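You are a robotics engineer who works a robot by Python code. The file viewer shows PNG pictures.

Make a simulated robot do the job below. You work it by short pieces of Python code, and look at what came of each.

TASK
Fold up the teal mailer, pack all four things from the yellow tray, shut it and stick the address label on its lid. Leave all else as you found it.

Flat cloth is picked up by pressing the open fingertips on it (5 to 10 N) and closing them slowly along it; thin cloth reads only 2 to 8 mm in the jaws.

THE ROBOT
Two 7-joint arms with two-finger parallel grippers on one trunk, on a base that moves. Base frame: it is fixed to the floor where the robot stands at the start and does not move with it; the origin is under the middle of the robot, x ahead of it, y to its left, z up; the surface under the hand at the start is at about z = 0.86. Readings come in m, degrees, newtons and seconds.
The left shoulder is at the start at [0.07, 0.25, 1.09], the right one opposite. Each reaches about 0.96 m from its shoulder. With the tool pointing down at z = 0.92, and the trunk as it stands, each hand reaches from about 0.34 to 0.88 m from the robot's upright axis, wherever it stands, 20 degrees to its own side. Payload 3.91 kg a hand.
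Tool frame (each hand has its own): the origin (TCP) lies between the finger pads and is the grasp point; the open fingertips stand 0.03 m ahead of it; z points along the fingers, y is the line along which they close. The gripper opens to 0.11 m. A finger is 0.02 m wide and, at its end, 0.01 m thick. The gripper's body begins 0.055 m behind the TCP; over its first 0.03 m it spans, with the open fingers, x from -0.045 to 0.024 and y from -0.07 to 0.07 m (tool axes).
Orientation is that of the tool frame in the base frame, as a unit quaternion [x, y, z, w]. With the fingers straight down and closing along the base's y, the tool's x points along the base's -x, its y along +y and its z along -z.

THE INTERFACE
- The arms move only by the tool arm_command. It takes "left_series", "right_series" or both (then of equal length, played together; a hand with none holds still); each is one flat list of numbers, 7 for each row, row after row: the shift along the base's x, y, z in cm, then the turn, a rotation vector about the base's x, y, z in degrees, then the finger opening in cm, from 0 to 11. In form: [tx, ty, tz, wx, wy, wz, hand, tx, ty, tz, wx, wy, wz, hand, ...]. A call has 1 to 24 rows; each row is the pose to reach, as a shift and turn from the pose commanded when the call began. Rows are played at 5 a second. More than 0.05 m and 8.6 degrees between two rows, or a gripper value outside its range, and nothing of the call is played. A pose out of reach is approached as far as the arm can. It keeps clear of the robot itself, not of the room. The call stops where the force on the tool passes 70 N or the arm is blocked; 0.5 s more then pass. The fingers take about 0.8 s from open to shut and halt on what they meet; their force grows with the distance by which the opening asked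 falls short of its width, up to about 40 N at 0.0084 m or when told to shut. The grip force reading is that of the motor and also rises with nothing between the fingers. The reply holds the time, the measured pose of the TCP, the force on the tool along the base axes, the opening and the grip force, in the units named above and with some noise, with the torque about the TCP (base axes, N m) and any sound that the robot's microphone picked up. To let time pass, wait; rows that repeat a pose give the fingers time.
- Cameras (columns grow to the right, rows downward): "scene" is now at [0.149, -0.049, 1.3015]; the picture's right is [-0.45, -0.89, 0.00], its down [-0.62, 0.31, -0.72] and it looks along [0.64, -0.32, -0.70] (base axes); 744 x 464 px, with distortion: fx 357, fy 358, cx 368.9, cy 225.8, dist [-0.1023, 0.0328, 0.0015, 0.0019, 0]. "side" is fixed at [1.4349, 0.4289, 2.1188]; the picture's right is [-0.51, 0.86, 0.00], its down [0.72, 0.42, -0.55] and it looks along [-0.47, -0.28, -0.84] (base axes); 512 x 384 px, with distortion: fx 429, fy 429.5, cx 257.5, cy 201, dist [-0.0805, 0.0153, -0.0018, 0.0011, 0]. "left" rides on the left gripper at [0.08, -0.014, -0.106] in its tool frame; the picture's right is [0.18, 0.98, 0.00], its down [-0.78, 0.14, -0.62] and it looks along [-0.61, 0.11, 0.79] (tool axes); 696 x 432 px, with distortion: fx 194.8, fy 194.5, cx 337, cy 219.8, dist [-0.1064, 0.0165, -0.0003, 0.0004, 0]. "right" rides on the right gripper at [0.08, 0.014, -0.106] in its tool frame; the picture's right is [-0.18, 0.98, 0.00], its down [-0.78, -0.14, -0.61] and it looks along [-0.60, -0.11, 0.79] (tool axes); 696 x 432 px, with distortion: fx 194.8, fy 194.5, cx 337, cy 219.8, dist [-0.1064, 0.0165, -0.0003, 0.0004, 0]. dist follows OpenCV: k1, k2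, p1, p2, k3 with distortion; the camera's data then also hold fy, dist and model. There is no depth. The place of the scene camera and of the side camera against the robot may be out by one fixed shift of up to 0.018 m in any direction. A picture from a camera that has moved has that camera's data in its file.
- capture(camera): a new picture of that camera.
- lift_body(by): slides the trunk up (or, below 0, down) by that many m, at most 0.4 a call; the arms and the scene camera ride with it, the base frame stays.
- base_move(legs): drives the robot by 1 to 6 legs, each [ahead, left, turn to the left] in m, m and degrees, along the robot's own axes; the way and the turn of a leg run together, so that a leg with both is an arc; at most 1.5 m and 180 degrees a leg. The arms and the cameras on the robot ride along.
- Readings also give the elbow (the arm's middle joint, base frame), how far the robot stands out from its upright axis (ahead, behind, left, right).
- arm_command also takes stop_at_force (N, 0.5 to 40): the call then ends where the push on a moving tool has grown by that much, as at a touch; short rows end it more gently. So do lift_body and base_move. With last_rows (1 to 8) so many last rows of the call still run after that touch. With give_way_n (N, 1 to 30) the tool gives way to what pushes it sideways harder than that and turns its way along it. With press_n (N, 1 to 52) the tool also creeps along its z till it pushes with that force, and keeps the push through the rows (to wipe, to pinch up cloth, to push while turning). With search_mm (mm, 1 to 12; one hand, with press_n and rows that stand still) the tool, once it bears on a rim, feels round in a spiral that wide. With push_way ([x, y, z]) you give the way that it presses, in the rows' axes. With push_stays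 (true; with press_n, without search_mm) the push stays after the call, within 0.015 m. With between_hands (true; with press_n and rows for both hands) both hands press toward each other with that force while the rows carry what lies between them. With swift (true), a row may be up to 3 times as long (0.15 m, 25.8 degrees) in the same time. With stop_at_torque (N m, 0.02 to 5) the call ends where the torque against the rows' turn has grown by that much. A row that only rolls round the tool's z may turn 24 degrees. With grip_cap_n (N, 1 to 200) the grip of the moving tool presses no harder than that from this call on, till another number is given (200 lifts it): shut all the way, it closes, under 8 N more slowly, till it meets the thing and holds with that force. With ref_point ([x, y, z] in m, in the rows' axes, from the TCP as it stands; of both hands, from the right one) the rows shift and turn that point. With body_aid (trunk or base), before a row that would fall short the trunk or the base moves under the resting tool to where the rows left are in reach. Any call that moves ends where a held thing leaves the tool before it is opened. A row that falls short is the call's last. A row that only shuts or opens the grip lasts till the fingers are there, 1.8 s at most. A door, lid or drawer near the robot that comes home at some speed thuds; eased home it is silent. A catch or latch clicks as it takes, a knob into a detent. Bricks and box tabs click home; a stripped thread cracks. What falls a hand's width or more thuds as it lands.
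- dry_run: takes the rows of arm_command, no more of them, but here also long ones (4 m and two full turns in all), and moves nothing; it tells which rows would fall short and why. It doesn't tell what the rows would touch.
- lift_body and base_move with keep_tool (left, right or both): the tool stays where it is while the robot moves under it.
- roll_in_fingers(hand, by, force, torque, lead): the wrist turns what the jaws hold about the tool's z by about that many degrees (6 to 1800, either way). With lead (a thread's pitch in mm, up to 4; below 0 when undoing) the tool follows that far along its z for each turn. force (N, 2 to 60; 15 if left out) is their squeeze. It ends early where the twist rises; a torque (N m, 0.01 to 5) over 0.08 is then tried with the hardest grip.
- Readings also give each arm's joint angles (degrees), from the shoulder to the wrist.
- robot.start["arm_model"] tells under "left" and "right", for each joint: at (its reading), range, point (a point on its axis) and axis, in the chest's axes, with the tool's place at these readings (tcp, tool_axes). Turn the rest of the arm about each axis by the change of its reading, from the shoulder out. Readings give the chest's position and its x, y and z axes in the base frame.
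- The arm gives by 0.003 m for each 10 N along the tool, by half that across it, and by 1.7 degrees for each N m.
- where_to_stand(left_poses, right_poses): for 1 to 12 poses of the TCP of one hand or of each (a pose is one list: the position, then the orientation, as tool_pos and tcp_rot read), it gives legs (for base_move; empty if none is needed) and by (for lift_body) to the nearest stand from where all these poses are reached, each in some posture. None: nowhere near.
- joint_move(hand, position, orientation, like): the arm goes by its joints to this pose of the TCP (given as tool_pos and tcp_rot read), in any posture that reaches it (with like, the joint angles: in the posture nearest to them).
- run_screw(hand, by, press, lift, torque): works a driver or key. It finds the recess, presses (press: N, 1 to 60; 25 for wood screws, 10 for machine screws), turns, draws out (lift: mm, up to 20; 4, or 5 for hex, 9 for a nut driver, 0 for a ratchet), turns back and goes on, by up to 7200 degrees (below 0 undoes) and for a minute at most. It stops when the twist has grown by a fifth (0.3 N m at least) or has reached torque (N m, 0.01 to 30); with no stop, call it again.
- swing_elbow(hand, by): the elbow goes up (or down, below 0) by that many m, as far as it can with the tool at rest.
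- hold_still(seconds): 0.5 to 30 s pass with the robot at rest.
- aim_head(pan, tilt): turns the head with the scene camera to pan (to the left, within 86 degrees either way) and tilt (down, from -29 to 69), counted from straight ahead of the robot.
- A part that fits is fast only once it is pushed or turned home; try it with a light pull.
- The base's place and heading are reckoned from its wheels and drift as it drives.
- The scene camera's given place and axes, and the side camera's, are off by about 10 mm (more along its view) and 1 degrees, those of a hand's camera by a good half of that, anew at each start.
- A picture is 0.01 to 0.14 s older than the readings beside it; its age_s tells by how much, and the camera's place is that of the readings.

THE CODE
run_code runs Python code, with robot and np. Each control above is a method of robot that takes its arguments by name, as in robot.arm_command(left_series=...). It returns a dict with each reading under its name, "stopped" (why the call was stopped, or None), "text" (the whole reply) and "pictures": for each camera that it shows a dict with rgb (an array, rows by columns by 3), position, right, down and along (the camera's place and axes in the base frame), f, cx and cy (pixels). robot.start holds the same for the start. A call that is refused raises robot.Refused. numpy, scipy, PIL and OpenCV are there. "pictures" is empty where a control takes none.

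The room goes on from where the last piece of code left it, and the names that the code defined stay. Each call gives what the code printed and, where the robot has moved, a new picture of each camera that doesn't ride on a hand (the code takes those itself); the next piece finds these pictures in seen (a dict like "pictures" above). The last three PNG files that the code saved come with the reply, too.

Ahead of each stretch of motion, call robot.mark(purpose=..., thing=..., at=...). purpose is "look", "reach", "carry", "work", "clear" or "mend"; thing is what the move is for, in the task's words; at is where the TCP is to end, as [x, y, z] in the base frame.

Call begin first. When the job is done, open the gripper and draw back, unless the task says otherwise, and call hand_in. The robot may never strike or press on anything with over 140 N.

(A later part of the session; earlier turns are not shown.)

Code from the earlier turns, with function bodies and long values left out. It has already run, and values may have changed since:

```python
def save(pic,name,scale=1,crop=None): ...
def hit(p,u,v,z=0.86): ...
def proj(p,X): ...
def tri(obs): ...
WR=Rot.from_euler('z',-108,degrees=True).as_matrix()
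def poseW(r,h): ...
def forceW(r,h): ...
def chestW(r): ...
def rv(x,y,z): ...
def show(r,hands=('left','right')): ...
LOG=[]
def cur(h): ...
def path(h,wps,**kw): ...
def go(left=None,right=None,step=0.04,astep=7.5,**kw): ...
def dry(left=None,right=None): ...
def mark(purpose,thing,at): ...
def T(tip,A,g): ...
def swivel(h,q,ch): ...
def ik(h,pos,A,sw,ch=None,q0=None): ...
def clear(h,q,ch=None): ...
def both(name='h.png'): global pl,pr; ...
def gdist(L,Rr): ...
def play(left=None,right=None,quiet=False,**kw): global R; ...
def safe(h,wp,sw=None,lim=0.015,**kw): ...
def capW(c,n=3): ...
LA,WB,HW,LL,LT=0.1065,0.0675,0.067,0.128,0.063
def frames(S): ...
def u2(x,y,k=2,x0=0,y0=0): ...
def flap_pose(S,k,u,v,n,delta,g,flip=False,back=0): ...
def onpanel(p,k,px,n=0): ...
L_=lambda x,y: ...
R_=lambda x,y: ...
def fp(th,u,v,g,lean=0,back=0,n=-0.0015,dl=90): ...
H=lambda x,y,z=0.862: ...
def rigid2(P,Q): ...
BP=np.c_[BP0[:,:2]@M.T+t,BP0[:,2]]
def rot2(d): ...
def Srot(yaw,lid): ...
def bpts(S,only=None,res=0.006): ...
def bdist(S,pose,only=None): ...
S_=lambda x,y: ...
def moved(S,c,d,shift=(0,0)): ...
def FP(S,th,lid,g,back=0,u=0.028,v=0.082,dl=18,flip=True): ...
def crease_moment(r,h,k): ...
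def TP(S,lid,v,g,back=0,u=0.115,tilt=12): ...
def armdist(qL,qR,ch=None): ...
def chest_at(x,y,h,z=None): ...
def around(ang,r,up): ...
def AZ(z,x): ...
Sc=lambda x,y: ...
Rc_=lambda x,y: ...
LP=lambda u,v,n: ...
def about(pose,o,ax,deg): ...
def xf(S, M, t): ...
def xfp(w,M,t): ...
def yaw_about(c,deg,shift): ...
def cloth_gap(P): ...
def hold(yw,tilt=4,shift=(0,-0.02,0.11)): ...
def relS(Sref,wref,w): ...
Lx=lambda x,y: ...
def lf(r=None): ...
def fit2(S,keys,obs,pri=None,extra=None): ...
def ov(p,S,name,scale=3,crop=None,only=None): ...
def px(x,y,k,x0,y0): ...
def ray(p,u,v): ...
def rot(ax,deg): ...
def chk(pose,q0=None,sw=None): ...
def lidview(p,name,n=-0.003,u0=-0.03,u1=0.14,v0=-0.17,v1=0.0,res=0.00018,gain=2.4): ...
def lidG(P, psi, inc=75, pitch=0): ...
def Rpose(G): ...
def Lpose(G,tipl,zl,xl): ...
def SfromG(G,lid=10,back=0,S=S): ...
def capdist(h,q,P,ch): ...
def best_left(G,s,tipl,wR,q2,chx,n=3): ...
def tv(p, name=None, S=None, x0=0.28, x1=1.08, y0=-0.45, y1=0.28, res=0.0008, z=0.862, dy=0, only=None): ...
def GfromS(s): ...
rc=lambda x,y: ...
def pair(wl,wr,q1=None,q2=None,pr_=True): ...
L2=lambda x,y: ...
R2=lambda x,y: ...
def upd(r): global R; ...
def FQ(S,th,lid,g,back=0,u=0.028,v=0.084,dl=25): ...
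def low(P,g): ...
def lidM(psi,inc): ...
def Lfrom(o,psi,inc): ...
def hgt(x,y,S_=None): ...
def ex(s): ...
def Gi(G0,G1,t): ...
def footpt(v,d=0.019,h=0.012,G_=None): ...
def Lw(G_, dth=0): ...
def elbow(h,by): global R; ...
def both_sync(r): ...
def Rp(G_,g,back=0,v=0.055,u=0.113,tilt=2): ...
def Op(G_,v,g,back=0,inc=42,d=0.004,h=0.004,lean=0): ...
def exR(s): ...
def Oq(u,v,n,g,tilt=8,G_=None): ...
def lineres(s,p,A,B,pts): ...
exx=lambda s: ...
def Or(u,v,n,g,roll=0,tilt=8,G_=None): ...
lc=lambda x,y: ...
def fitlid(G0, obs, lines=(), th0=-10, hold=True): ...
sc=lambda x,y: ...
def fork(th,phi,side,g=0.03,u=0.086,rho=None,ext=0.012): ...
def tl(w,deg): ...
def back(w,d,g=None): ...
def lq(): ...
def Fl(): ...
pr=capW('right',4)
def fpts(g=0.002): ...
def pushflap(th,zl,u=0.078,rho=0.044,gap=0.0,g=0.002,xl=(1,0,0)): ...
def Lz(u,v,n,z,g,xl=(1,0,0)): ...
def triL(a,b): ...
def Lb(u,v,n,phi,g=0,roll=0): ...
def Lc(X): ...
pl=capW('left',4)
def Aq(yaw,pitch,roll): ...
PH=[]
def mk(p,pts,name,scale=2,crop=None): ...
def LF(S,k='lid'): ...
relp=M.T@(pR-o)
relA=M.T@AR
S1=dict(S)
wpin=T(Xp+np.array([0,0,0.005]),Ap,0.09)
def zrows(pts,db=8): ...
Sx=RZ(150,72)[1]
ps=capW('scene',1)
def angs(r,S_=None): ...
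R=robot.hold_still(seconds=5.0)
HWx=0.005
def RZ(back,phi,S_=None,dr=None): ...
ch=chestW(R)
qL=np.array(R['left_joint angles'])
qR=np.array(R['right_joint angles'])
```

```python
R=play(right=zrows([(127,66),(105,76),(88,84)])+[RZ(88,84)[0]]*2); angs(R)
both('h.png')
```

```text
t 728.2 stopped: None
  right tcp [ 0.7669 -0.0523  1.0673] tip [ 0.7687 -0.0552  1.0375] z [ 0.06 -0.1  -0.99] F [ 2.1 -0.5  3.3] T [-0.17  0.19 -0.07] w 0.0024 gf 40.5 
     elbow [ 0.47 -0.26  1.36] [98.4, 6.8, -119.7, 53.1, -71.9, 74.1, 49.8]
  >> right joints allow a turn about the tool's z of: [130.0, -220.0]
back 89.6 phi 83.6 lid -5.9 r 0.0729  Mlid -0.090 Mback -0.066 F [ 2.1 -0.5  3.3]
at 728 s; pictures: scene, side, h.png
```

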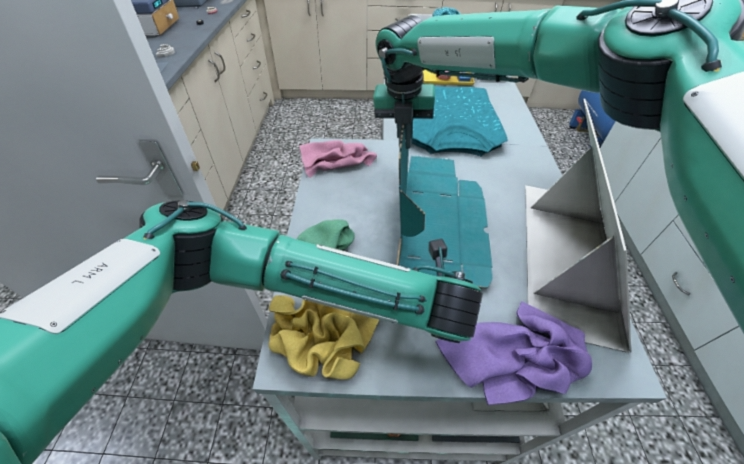

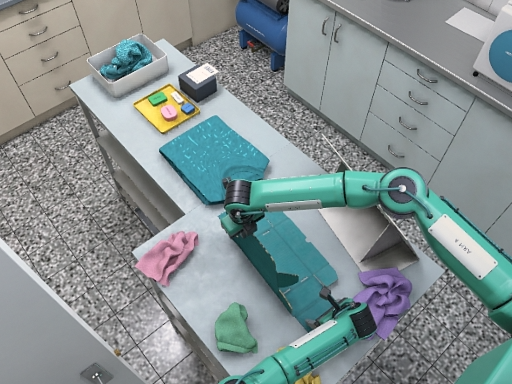

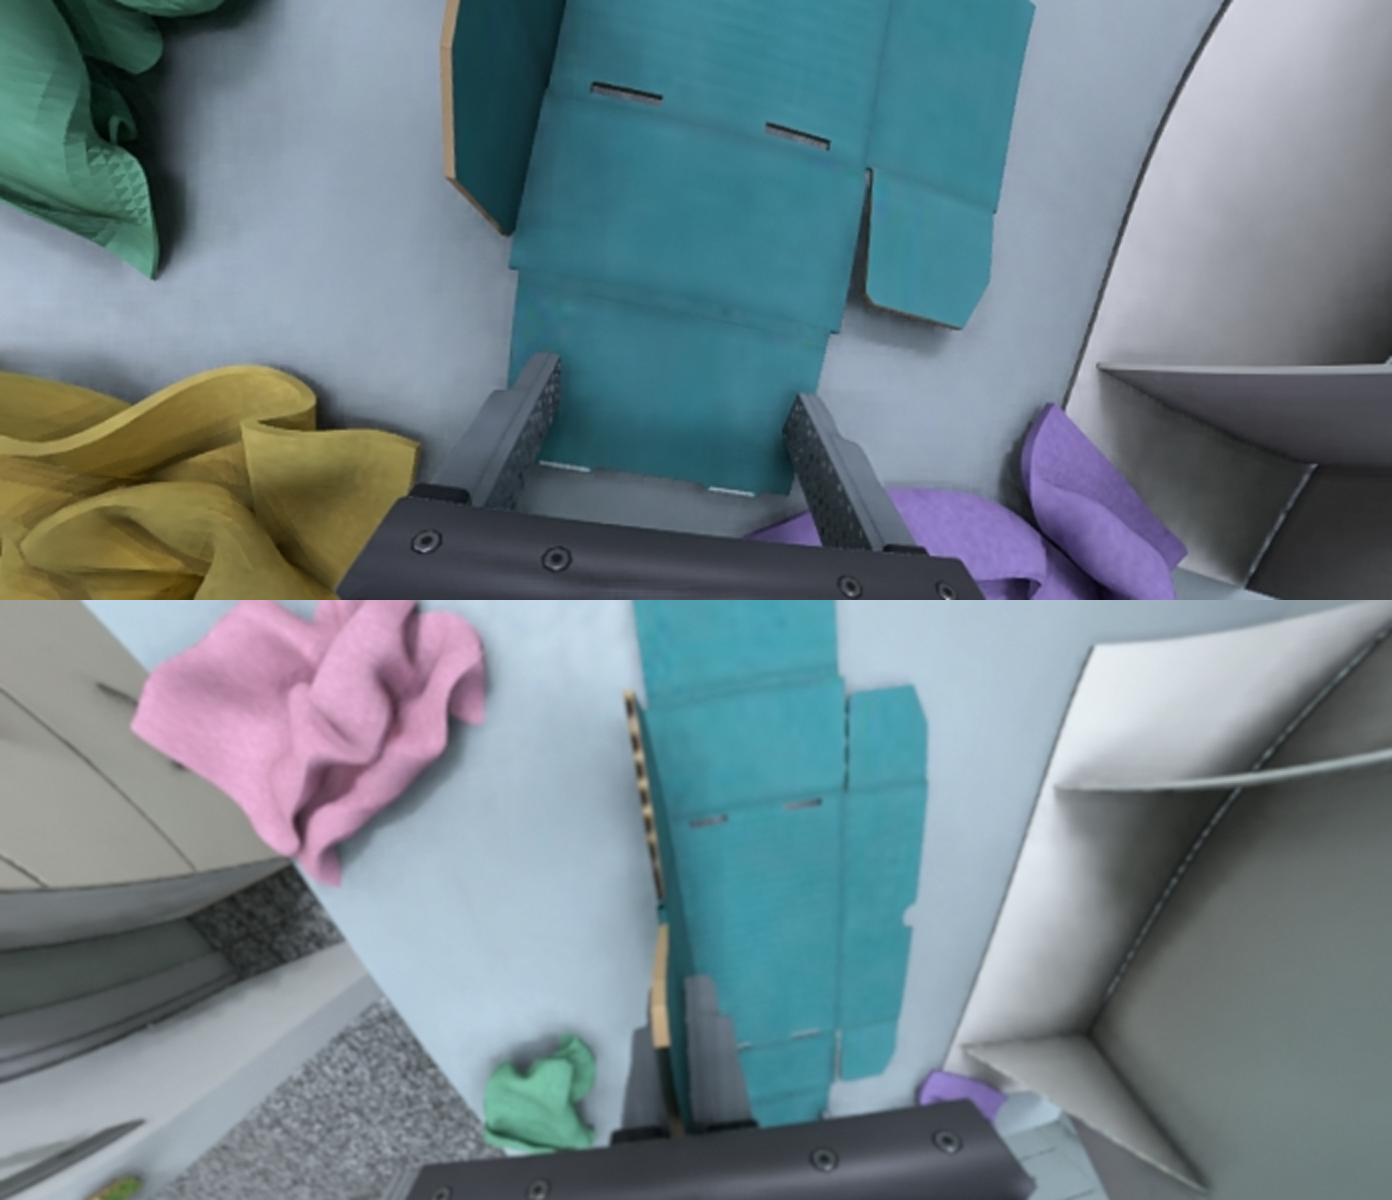

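```python
mark('clear','teal mailer',(0.767,-0.05,1.15))
p,A_,_=cur('right')
R=play(right=[(p+np.array([0,0,0.001]),A_,0.03),(p+np.array([0,0.005,0.004]),A_,0.06),(p+np.array([0,0.01,0.008]),A_,0.09),(p+np.array([0,0.012,0.01]),A_,0.09)])
both('h.png'); ps=capW('scene',2); save(ps,'a.png',5,(340,70,520,300))
```

```text
t 731.2 stopped: None
  right tcp [ 0.7664 -0.0398  1.0735] tip [ 0.7684 -0.0425  1.0437] z [ 0.07 -0.09 -0.99] F [-0.5  0.3  1.2] T [-0.02  0.03  0.  ] w 0.0898 gf 0.4 
     elbow [ 0.48 -0.25  1.36] [98.6, 5.7, -119.2, 52.4, -71.8, 74.5, 50.0]
  >> right joints allow a turn about the tool's z of: [130.0, -220.0]
at 731 s; pictures: scene, side, h.png, a.png
```

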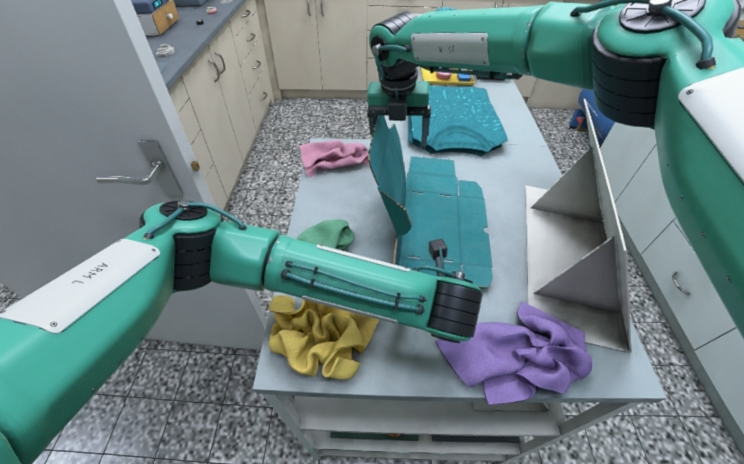

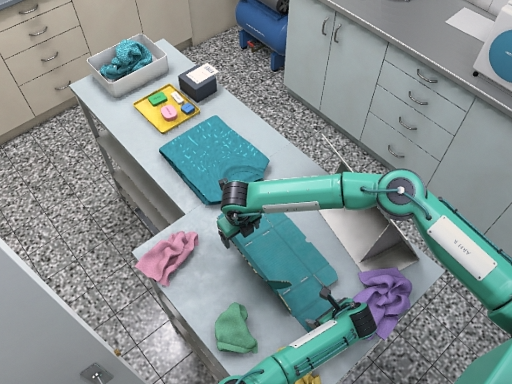

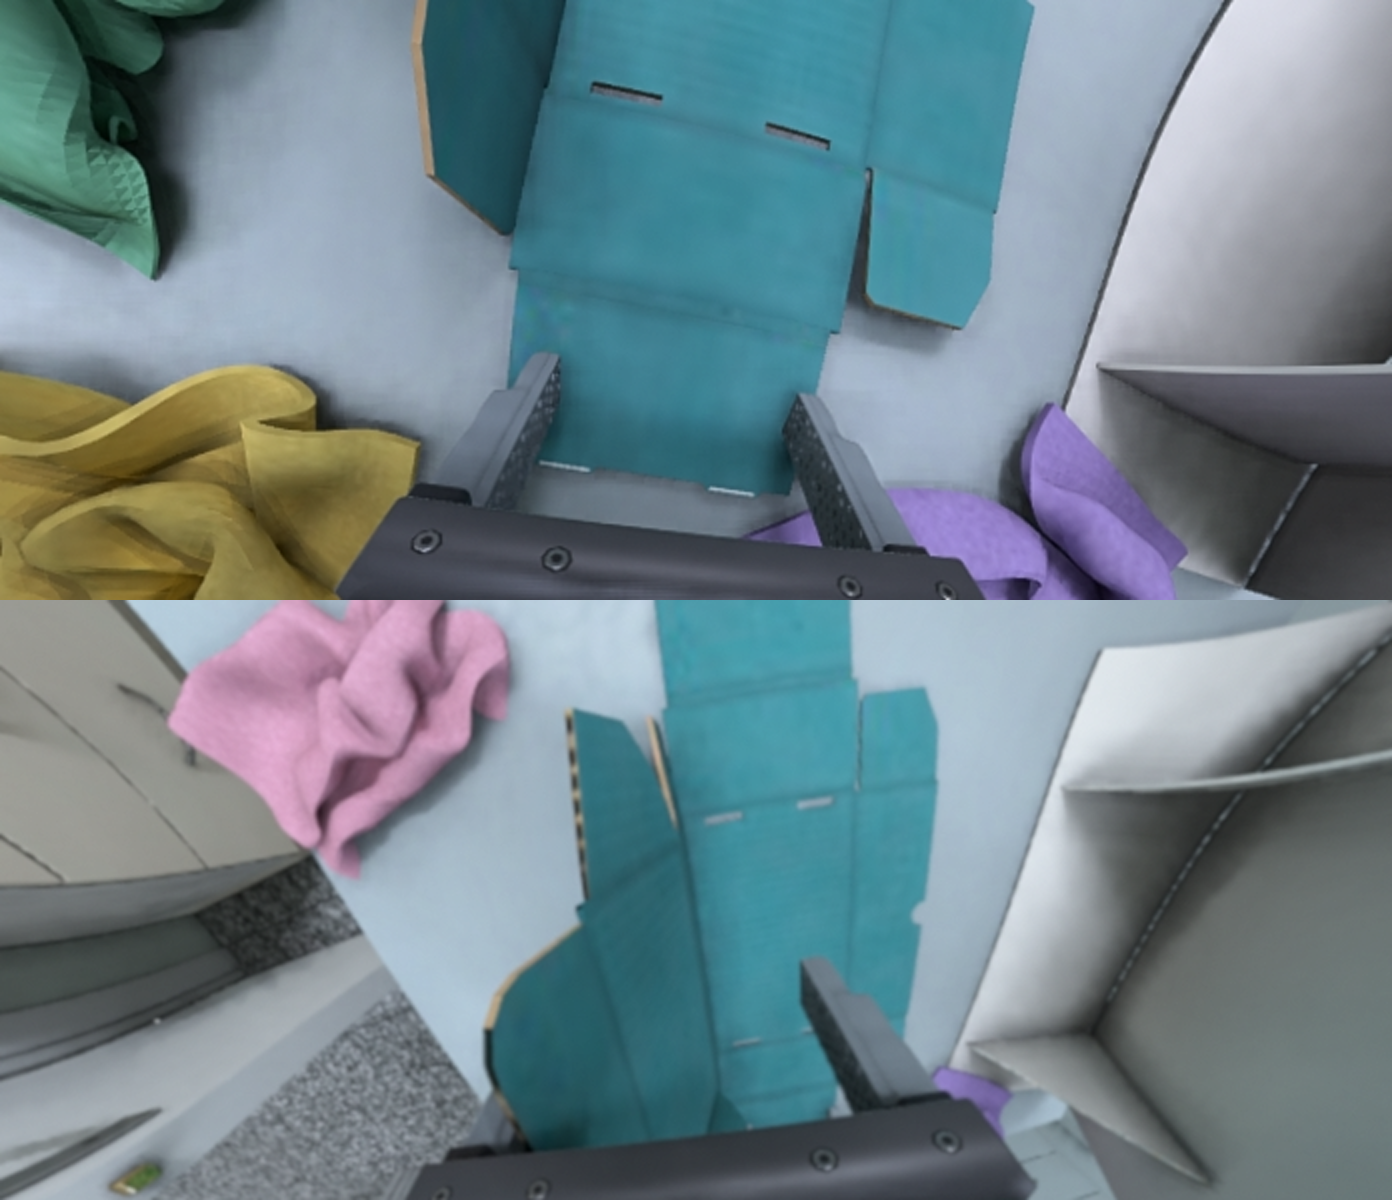

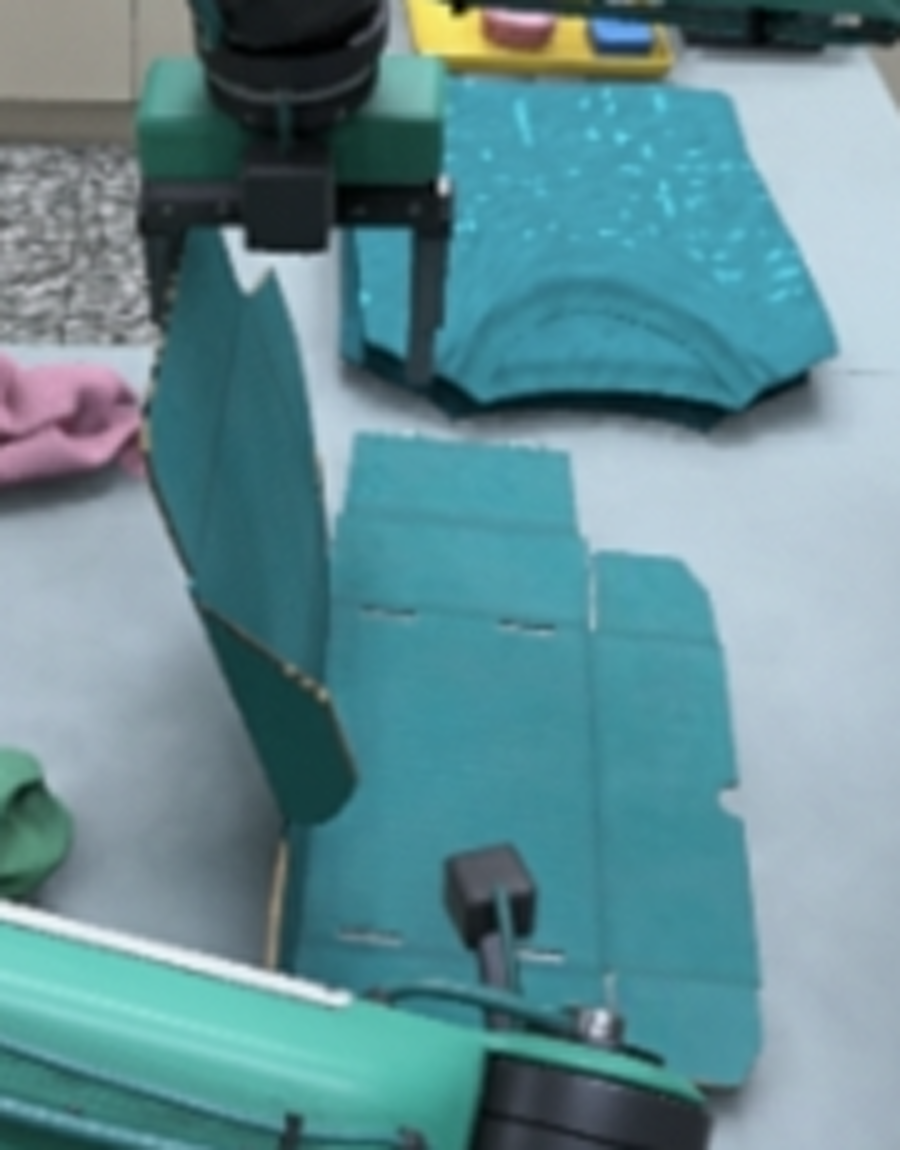

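```python
S=dict(S1); S.update(back=80,lid=-20,eBN=0,eBF=0)
ch=chestW(R); qL=np.array(R['left_joint angles']); qR=np.array(R['right_joint angles']); swL=swivel('left',qL,ch); swR=swivel('right',qR,ch); print(swL,swR,ch[0])
Bo,Ba,Bb,Bn=frames(S)['base']
def BP_(a,b,z): return np.array([S['x'],S['y'],0])+a*np.array([np.cos(np.radians(S['yaw'])),np.sin(np.radians(S['yaw'])),0])+b*np.array([-np.sin(np.radians(S['yaw'])),np.cos(np.radians(S['yaw'])),0])+np.array([0,0,z])
def Ab(al,yaw=0,pit=90):  # closing axis along the blank's b, tips leaning toward +b by al
    return rv(0,0,S['yaw'])@rv(al,0,0)@Aq(yaw,pit,0)
def padpose(a,b,z,al,g,side=-1):  # (a,b,z): lower edge of the pad on the -b finger
    A_=Ab(al); e=A_[:,1]*(1 if (A_[:,1]@Bb)*side>0 else -1)
    return T(BP_(a,b,z)-e*g/2,A_,g)
print(Ab(5).round(2))
for w in [padpose(-0.03,-0.145,0.92,5,0.1),padpose(-0.03,-0.142,0.859,5,0.1),padpose(-0.03,-0.07,0.915,5,0.06),padpose(-0.03,-0.035,0.90,10,0.04)]:
    print(w[0].round(3),bdist(S,w,only=['lid','dustN','tuck','back'])[0],end=' '); pair(wpin,w)
```

```text
-10.85242679098742 29.351299555292034 [0.0036 0.0025 1.3108]
[[ 1.   -0.09  0.01]
 [-0.09 -0.99  0.09]
 [ 0.   -0.09 -1.  ]]
[ 0.668 -0.225  0.954] 0.108 [  64.    1. -103.   96.   32.  -83.  -82.] 0.0 [  96.   35. -126.   81.  -75.   55.   47.] 0.0 arm 0.112 g 0.113 door 0.288 board 0.031
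[ 0.669 -0.222  0.893] 0.094 [  64.    1. -103.   96.   32.  -83.  -82.] 0.0 [  88.   33. -125.   76.  -77.   51.   46.] 0.0 arm 0.116 g 0.098 door 0.288 board -0.006
[ 0.673 -0.171  0.948] 0.072 [  64.    1. -103.   96.   32.  -83.  -82.] 0.0 [  94.   29. -125.   79.  -75.   55.   51.] 0.0 arm 0.102 g 0.109 door 0.288 board 0.055
[ 0.675 -0.148  0.933] 0.055 [  64.    1. -103.   96.   32.  -83.  -82.] 0.0 [  92.   28. -125.   77.  -71.   50.   48.] 0.0 arm 0.101 g 0.102 door 0.288 board 0.048
at 731 s; pictures: none, as the robot has not moved
```

```python
w=padpose(-0.03,-0.142,0.859,5,0.1)
ch0=ch
for dz in (0,0.08,0.15):
  ch=(ch0[0]+np.array([0,0,dz]),ch0[1])
  for swR in (25,40,55):
    print(dz,swR,end=' '); pair(wpin,w)
ch=ch0
```

```text
0 25 [  64.    1. -103.   96.   32.  -83.  -82.] 0.0 [  86.   34. -120.   76.  -81.   54.   47.] 0.0 arm 0.116 g 0.098 door 0.288 board -0.013
0 40 [  64.    1. -103.   96.   32.  -83.  -82.] 0.0 [  94.   29. -136.   76.  -67.   45.   43.] 0.0 arm 0.116 g 0.098 door 0.288 board 0.012
0 55 [  64.    1. -103.   96.   32.  -83.  -82.] 0.0 [  99.   24. -147.   76.  -55.   39.   38.] 0.001 arm 0.116 g 0.098 door 0.288 board 0.028
0.08 25 [  58.   -0. -108.   87.   27.  -76.  -81.] 0.0 [  77.   30. -118.   67.  -83.   50.   43.] 0.0 arm 0.116 g 0.098 door 0.311 board -0.054
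0.08 40 [  58.   -0. -108.   87.   27.  -76.  -81.] 0.0 [  84.   26. -134.   67.  -68.   42.   40.] 0.0 arm 0.116 g 0.098 door 0.311 board -0.025
0.08 55 [  58.   -0. -108.   87.   27.  -76.  -81.] 0.0 [  89.   20. -147.   67.  -53.   35.   34.] 0.0 arm 0.116 g 0.098 door 0.311 board -0.0
0.15 25 [  53.   -2. -111.   77.   23.  -68.  -80.] 0.0 [  69.   26. -117.   56.  -81.   47.   37.] 0.0 arm 0.116 g 0.098 door 0.337 board -0.054
0.15 40 [  53.   -2. -111.   77.   23.  -68.  -80.] 0.0 [  75.   22. -133.   56.  -66.   40.   34.] 0.0 arm 0.116 g 0.098 door 0.337 board -0.046
0.15 55 [  53.   -2. -111.   77.   23.  -68.  -80.] 0.0 [  79.   17. -147.   56.  -48.   34.   28.] 0.0 arm 0.116 g 0.098 door 0.337 board -0.016
at 731 s; pictures: none, as the robot has not moved
```

```python
wpin2=T(BP_(-0.03,0.02,0.866),Aq(-5,60,0),0.06)
for dy in (0,0.06,0.10):
 for dz in (0,-0.08,-0.15):
  ch=(ch0[0]+np.array([0,dy,dz]),ch0[1]); out=[]
  for sw in (15,30,45):
    q2,e2=ik('right',w[0],w[1],sw,ch,qR); out.append((clear('right',q2,ch)[0].min(),round(e2,2)))
  q1,e1=ik('left',wpin[0],wpin[1],swL,ch,qL); q3,e3=ik('left',wpin2[0],wpin2[1],swL,ch,qL)
  print(dy,dz,out,q2.round(0),'L',q1.round(0),round(e1,2),q3[1].round(0),round(e3,2))
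ch=ch0
```

```text
0 0 [(np.float64(-0.029), np.float64(0.0)), (np.float64(-0.004), np.float64(0.0)), (np.float64(0.02), np.float64(0.0))] [  96.   26. -141.   76.  -62.   42.   41.] L [  64.    1. -103.   96.   32.  -83.  -82.] 0.0 -3.0 0.0
0 -0.08 [(np.float64(-0.046), np.float64(0.0)), (np.float64(-0.018), np.float64(0.0)), (np.float64(0.01), np.float64(0.0))] [ 106.   28. -143.   82.  -59.   46.   42.] L [ 69.   2. -98. 103.  38. -90. -83.] 0.0 -1.0 0.0
0 -0.15 [(np.float64(-0.056), np.float64(0.0)), (np.float64(-0.031), np.float64(0.0)), (np.float64(-0.001), np.float64(0.0))] [ 114.   29. -144.   85.  -55.   51.   41.] L [ 74.   2. -92. 106.  44. -96. -84.] 0.0 0.0 0.0
0.06 0 [(np.float64(-0.023), np.float64(0.0)), (np.float64(0.002), np.float64(0.0)), (np.float64(0.026), np.float64(0.0))] [  96.   32. -142.   76.  -61.   43.   35.] L [  64.   -7. -104.   87.   34.  -83.  -82.] 0.0 -12.0 0.0
0.06 -0.08 [(np.float64(-0.042), np.float64(0.0)), (np.float64(-0.012), np.float64(0.0)), (np.float64(0.016), np.float64(0.0))] [ 107.   34. -144.   82.  -58.   47.   35.] L [ 69.  -7. -98.  94.  39. -90. -83.] 0.0 -10.0 0.0
0.06 -0.15 [(np.float64(-0.058), np.float64(0.0)), (np.float64(-0.025), np.float64(0.0)), (np.float64(0.007), np.float64(0.0))] [ 115.   34. -146.   85.  -55.   51.   34.] L [ 74.  -7. -93.  97.  45. -95. -84.] 0.0 -9.0 0.0
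0.1 0 [(np.float64(-0.018), np.float64(0.0)), (np.float64(0.008), np.float64(0.0)), (np.float64(0.031), np.float64(0.0))] [  96.   36. -142.   74.  -60.   43.   30.] L [  64.  -13. -104.   80.   35.  -82.  -82.] 0.0 -19.0 0.0
0.1 -0.08 [(np.float64(-0.038), np.float64(0.0)), (np.float64(-0.007), np.float64(0.0)), (np.float64(0.022), np.float64(0.0))] [ 107.   37. -146.   80.  -58.   48.   30.] L [ 70. -12. -98.  87.  40. -89. -83.] 0.0 -16.0 0.0
0.1 -0.15 [(np.float64(-0.054), np.float64(0.0)), (np.float64(-0.02), np.float64(0.0)), (np.float64(0.01), np.float64(0.0))] [ 116.   38. -147.   84.  -55.   53.   30.] L [ 75. -12. -93.  91.  45. -94. -85.] 0.0 -15.0 0.0
at 731 s; pictures: none, as the robot has not moved
```

```python
def padpose(a,b,z,al,g,side=-1,pit=90):
    A_=Ab(al,0,pit); e=A_[:,1]*(1 if (A_[:,1]@Bb)*side>0 else -1)
    return T(BP_(a,b,z)-e*g/2,A_,g)
for a in (-0.07,-0.03,0.03,0.08):
  for al,pit,g in ((5,90,0.11),(5,75,0.11),(-15,90,0.0),(-25,80,0.0)):
    w=padpose(a,-0.142,0.859,al,g,pit=pit); out=[]
    for sw in (20,30,45):
        q2,e2=ik('right',w[0],w[1],sw,ch,qR); out.append(float(clear('right',q2,ch)[0].min()))
    print(a,al,pit,out,round(e2,2),q2.round(0),armdist(qL,q2),gdist(wpin,w))
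print([round(swivel('right',r['right_joint angles'],chestW(r))) for r in LOG[-40:] if 'right_joint angles' in r])
```

```text
-0.07 5 90 [-0.023, -0.006, 0.02] 0.0 [  99.   28. -143.   85.  -69.   39.   50.] 0.083 0.059
-0.07 5 75 [-0.034, -0.015, 0.011] 0.0 [ 100.   30. -145.   96. -106.   31.   85.] 0.059 0.028
-0.07 -15 90 [-0.02, -0.0, 0.029] 0.0 [  97.   25. -142.   83.  -84.   55.   62.] 0.088 0.057
-0.07 -25 80 [-0.017, 0.007, 0.042] 0.0 [  96.   22. -143.   88. -102.   61.   78.] 0.036 0.017
-0.03 5 90 [-0.018, -0.001, 0.023] 0.0 [  96.   26. -141.   76.  -62.   42.   42.] 0.12 0.097
-0.03 5 75 [-0.03, -0.011, 0.015] 0.0 [  98.   29. -143.   88.  -96.   31.   73.] 0.087 0.055
-0.03 -15 90 [-0.015, 0.005, 0.032] 0.0 [  95.   23. -141.   74.  -79.   57.   54.] 0.121 0.095
-0.03 -25 80 [-0.012, 0.011, 0.045] 0.0 [  94.   21. -141.   80.  -98.   61.   71.] 0.072 0.056
0.03 5 90 [-0.009, 0.007, 0.029] 0.0 [  92.   22. -139.   60.  -54.   48.   30.] 0.17 0.155
0.03 5 75 [-0.022, -0.005, 0.02] 0.0 [  95.   26. -141.   75.  -80.   32.   56.] 0.134 0.109
0.03 -15 90 [-0.005, 0.012, 0.038] 0.0 [  90.   19. -138.   58.  -73.   60.   43.] 0.155 0.154
0.03 -25 80 [-0.004, 0.017, 0.049] 0.0 [  91.   18. -139.   65.  -92.   61.   59.] 0.115 0.115
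0.08 5 90 [0.004, 0.017, 0.036] 0.0 [  86.   16. -137.   41.  -47.   56.   20.] 0.171 0.205
0.08 5 75 [-0.014, 0.002, 0.026] 0.0 [  91.   22. -139.   61.  -68.   35.   41.] 0.164 0.157
0.08 -15 90 [0.01, 0.024, 0.044] 0.0 [  84.   13. -136.   38.  -67.   65.   31.] 0.155 0.204
0.08 -25 80 [0.007, 0.026, 0.053] 0.0 [  86.   14. -138.   50.  -87.   61.   48.] 0.134 0.164
[17, 17, 17, 17, 17, 17, 17, 17, 16, 17, 17, 17, 17, 17, 17, 17, 17, 17, 17, 17, 17, 17, 17, 17, 17, 17, 17, 17, 17, 17, 17, 17, 17, 17, 17, 23, 35, 38, 30, 29]
at 731 s; pictures: none, as the robot has not moved
```

```python
print(robot.start['arm_model']['right'].keys() if isinstance(robot.start['arm_model']['right'],dict) else '')
p,A_,_=cur('right')
wA=padpose(0.03,-0.145,1.0,5,0.10)
wp=[(p+np.array([0,0.018,0.03]),A_,0.09),(p+np.array([-0.003,0.012,0.085]),A_,0.09),(p+np.array([-0.015,-0.08,0.06]),Ab(0),0.10),wA]
safe('right',wp)
dry(right=path('right',wp))
mark('reach','teal mailer',padpose(0.03,-0.142,0.859,5,0.10)[0])
R=go(right=wp)
print(swivel('right',R['right_joint angles'],chestW(R)),clear('right',np.array(R['right_joint angles'])))
both('h.png'); ps=capW('scene',2); save(ps,'a.png',4,(320,70,640,340))
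```

```text
dict_keys(['at', 'range', 'point', 'axis', 'slides', 'tcp', 'tool_axes'])
safe right clear 0.065 ik trouble False q [ 100.   31. -124.   70.  -66.   63.   38.]
every row is in reach
t 734.2 stopped: None
  right tcp [ 0.7272 -0.2323  1.0351] tip [ 0.7273 -0.2297  1.0052] z [ 0.01  0.08 -1.  ] F [-0.1  0.2 -0.1] T [-0.01 -0.03  0.02] w 0.0998 gf 0.0 
     elbow [ 0.43 -0.44  1.35] [97.8, 33.1, -117.9, 71.1, -71.6, 67.0, 39.5]
  >> right joints allow a turn about the tool's z of: [140.0, -210.0]
23.413661294358402 (array([0.156, 0.088, 0.103, 0.064, 0.136]), np.float64(0.574))
at 734 s; pictures: scene, side, h.png, a.png
```

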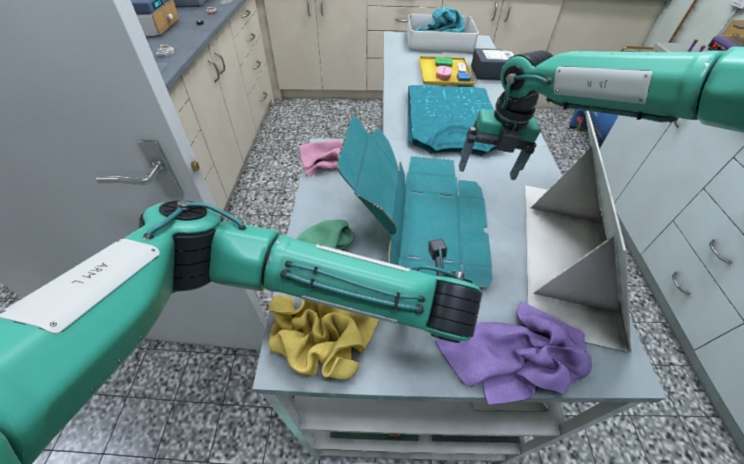

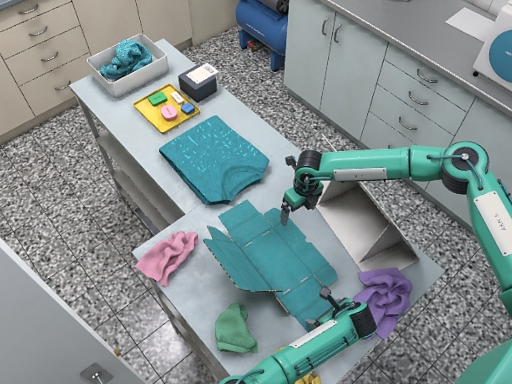

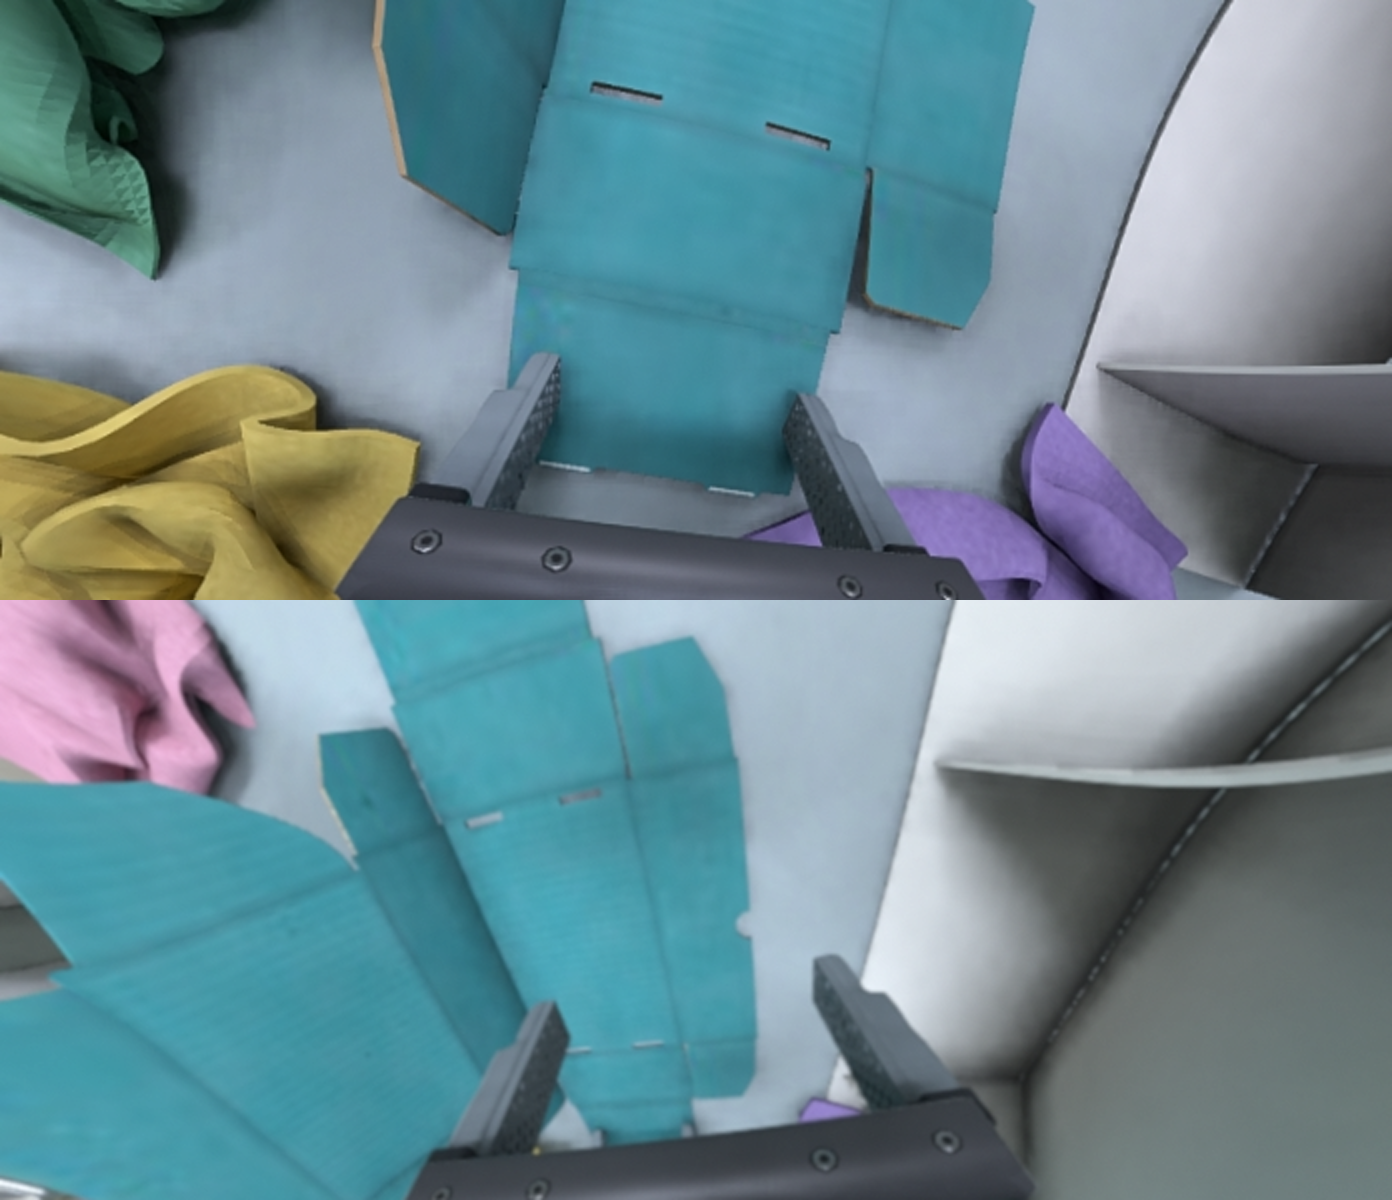

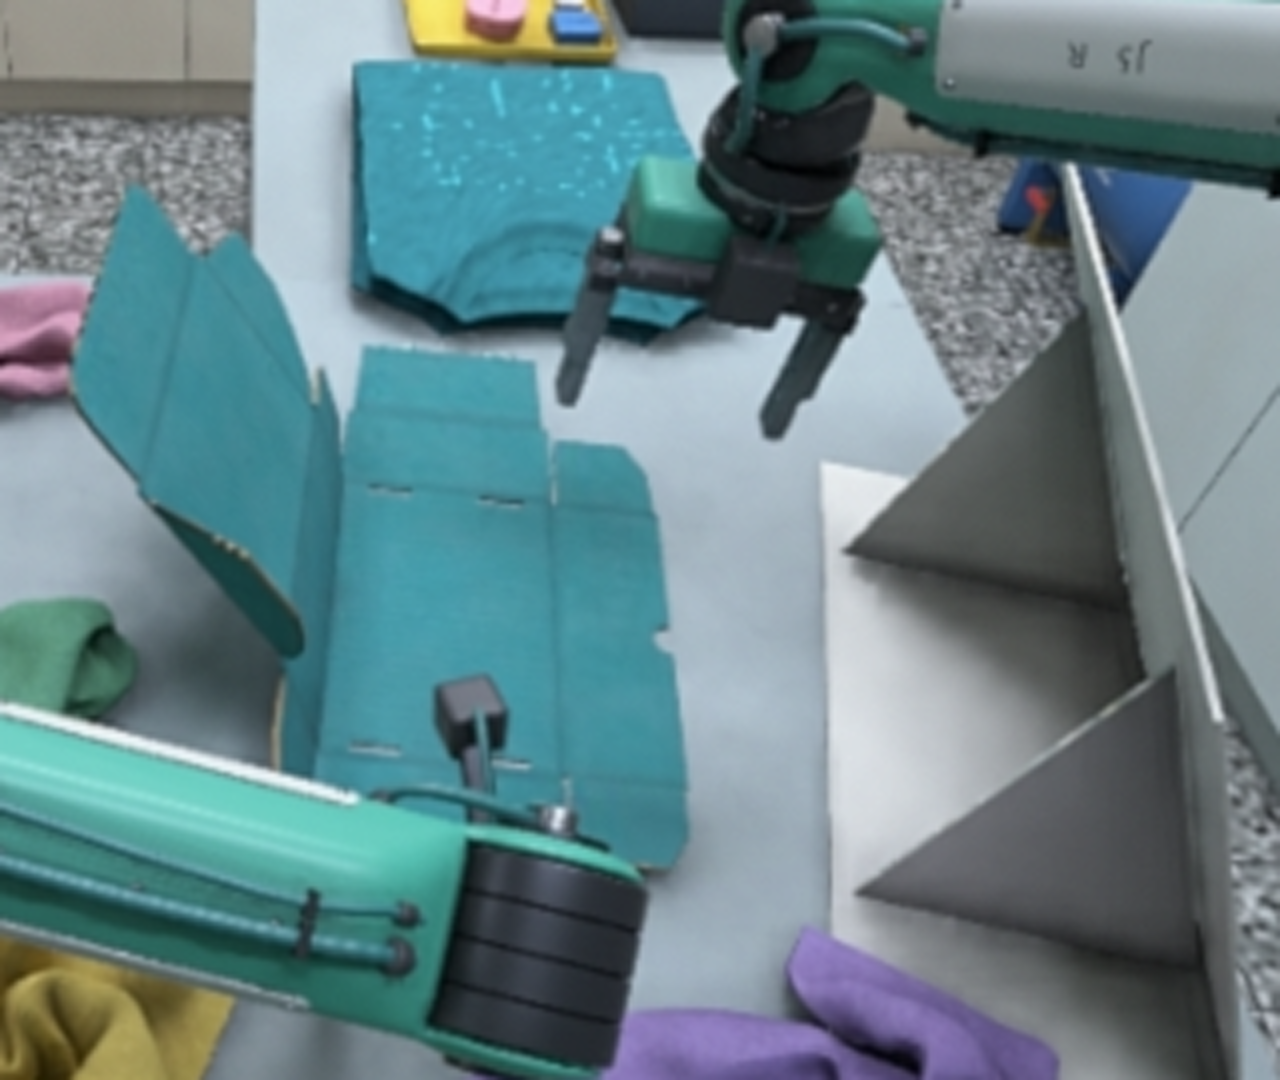

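```python
def H(x,y): return ((x-0.5)/2,(y-0.5-(600 if y>=600 else 0))/2)
obs=[(pr,'base',(LA,WB,0.0015),H(443,824),1),(pr,'base',(LA,-WB,0.0015),H(629,778),1),(pr,'front',(0.067,0.1045,0.0015),H(737,757),1),(pr,'base',(-LA,-WB,0.0015),H(684,1044),1),(pr,'front',(0.067,-0.1045,0.0015),H(756,1037),1),
 (pr,'back',(0.067,0.1045,0.0015),H(355,857),1),(pr,'lid',(0.128,0.1,0.0015),H(50,972),0.5),
 (pl,'base',(-LA,WB,0.0015),H(543,90),1),(pl,'base',(-LA,-WB,0.0015),H(867,168),1),(pl,'front',(0.067,-0.1045,0.0015),H(997,212),1),
 (ps,'lid',(0.128,-0.1,0.0015),(355.2,193.4),1),(ps,'lid',(0.128,0.1,0.0015),(369,133.4),1),(ps,'base',(LA,-WB,0.0015),(320+553/4-.4,70+503/4-.4),1),(ps,'base',(LA,WB,0.0015),(320+343/4-.4,70+483/4-.4),1)]
S.update(pitch=0,roll=0,z=0.8595)
S=fit2(S,['x','y','yaw','back','lid'],obs)
ov(pr,S,'b.png',2); ov(ps,S,'a.png',4,(320,70,640,340)); ov(pl,S,'c.png',2)
print(np.ravel(proj(ps,np.array([0.421,-0.334,1.135]))),(320+1218/4,70+720/4),np.ravel(proj(ps,np.array([0.847,-0.421,1.135]))),(320+1068/4,70+165/4))
```

```text
{'x': 0.7052, 'y': -0.128, 'yaw': -5.5039, 'back': 71.4079, 'lid': -14.8526}
res [-1.5 -0.4 -0.6 -0.7  1.   1.2 -0.2  0.7  1.   0.2  0.1 -0.4 -1.1 -1.2
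 -0.9  0.7  0.8  1.2  0.9 -0.7 -0.   2.5  0.4 -0.7 -0.7 -0.  -1.1 -0.4]
[631.8713 258.0149] (624.5, 250.0) [580.3313  92.3058] (587.0, 111.25)
at 734 s; pictures: b.png, a.png, c.png
```

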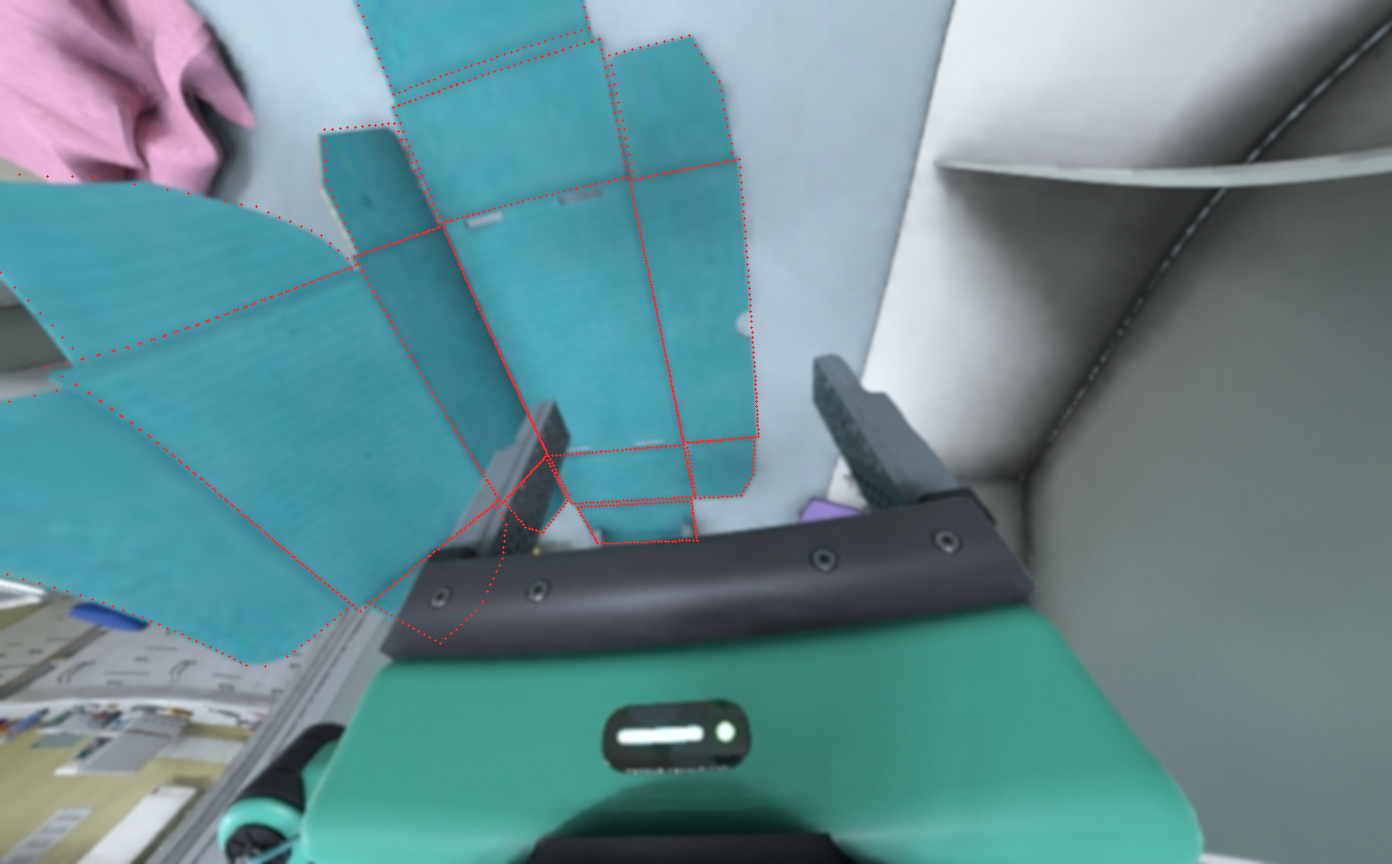

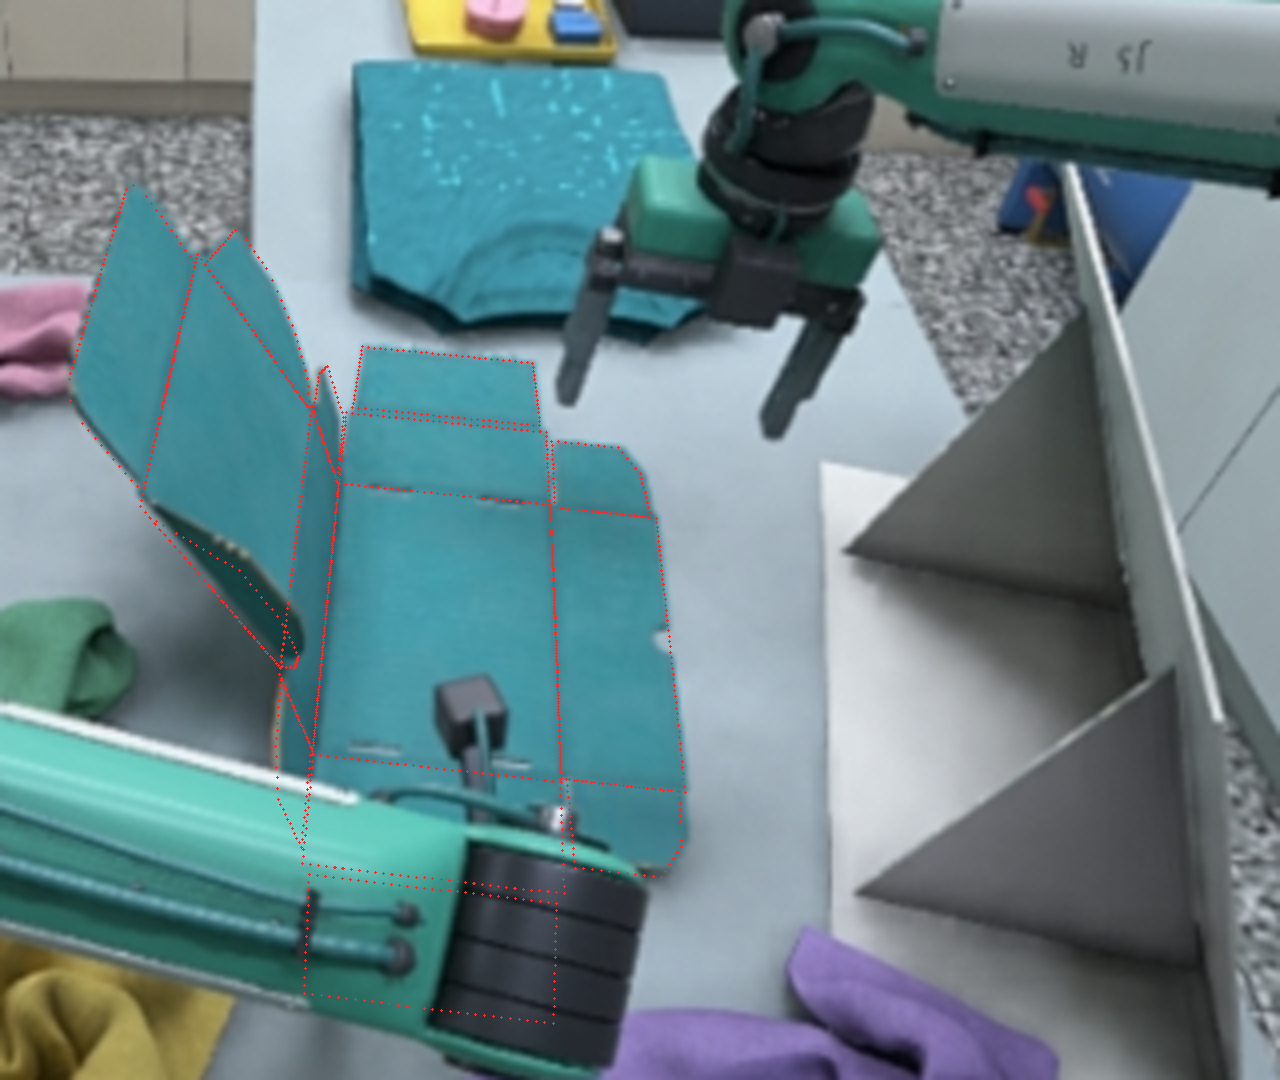

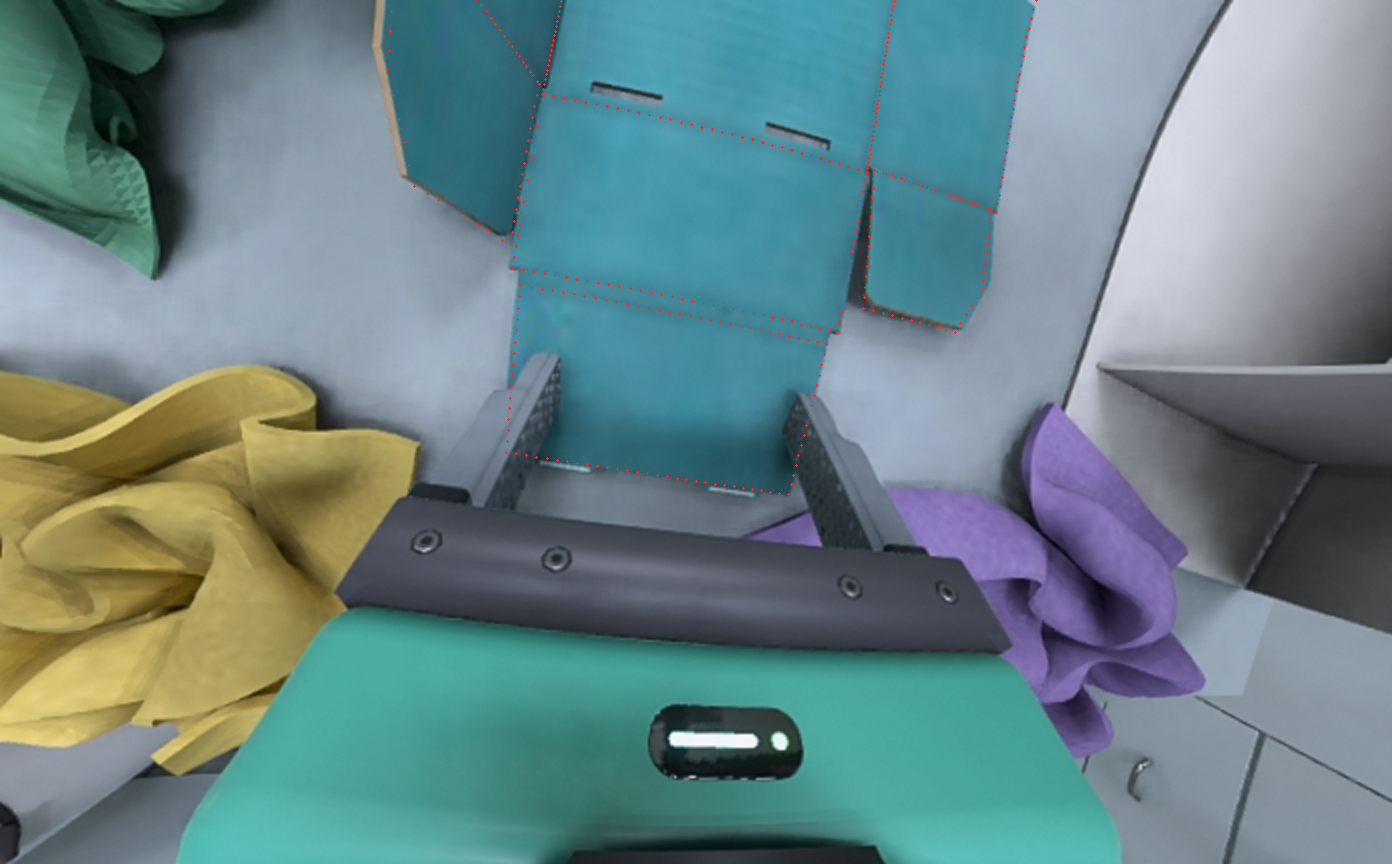

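```python
print(len(PH))
p2=PH[-1][0]
print(tri([(p2,531,210),(ps,624.3,249.7)]))
pd=capW('side',3); save(pd,'a.png',5,(300,120,460,300))
print(hit(ps,587,111,1.12),hit(ps,587,111,1.135),hit(ps,624.3,249.7,1.12))
print(BP[BP[:,2]>1.13][[0,-1]],len(BP))
```

```text
4
(array([ 0.4374, -0.3338,  1.1266]), [0.002994370764888153, 0.0029943707648881915])
[ 0.7994 -0.4238  1.12  ] [ 0.7737 -0.4069  1.135 ] [ 0.4459 -0.3431  1.12  ]
[[ 0.4212 -0.3338  1.135 ]
 [ 0.8474 -0.4209  1.135 ]] 356
at 734 s; pictures: a.png
```

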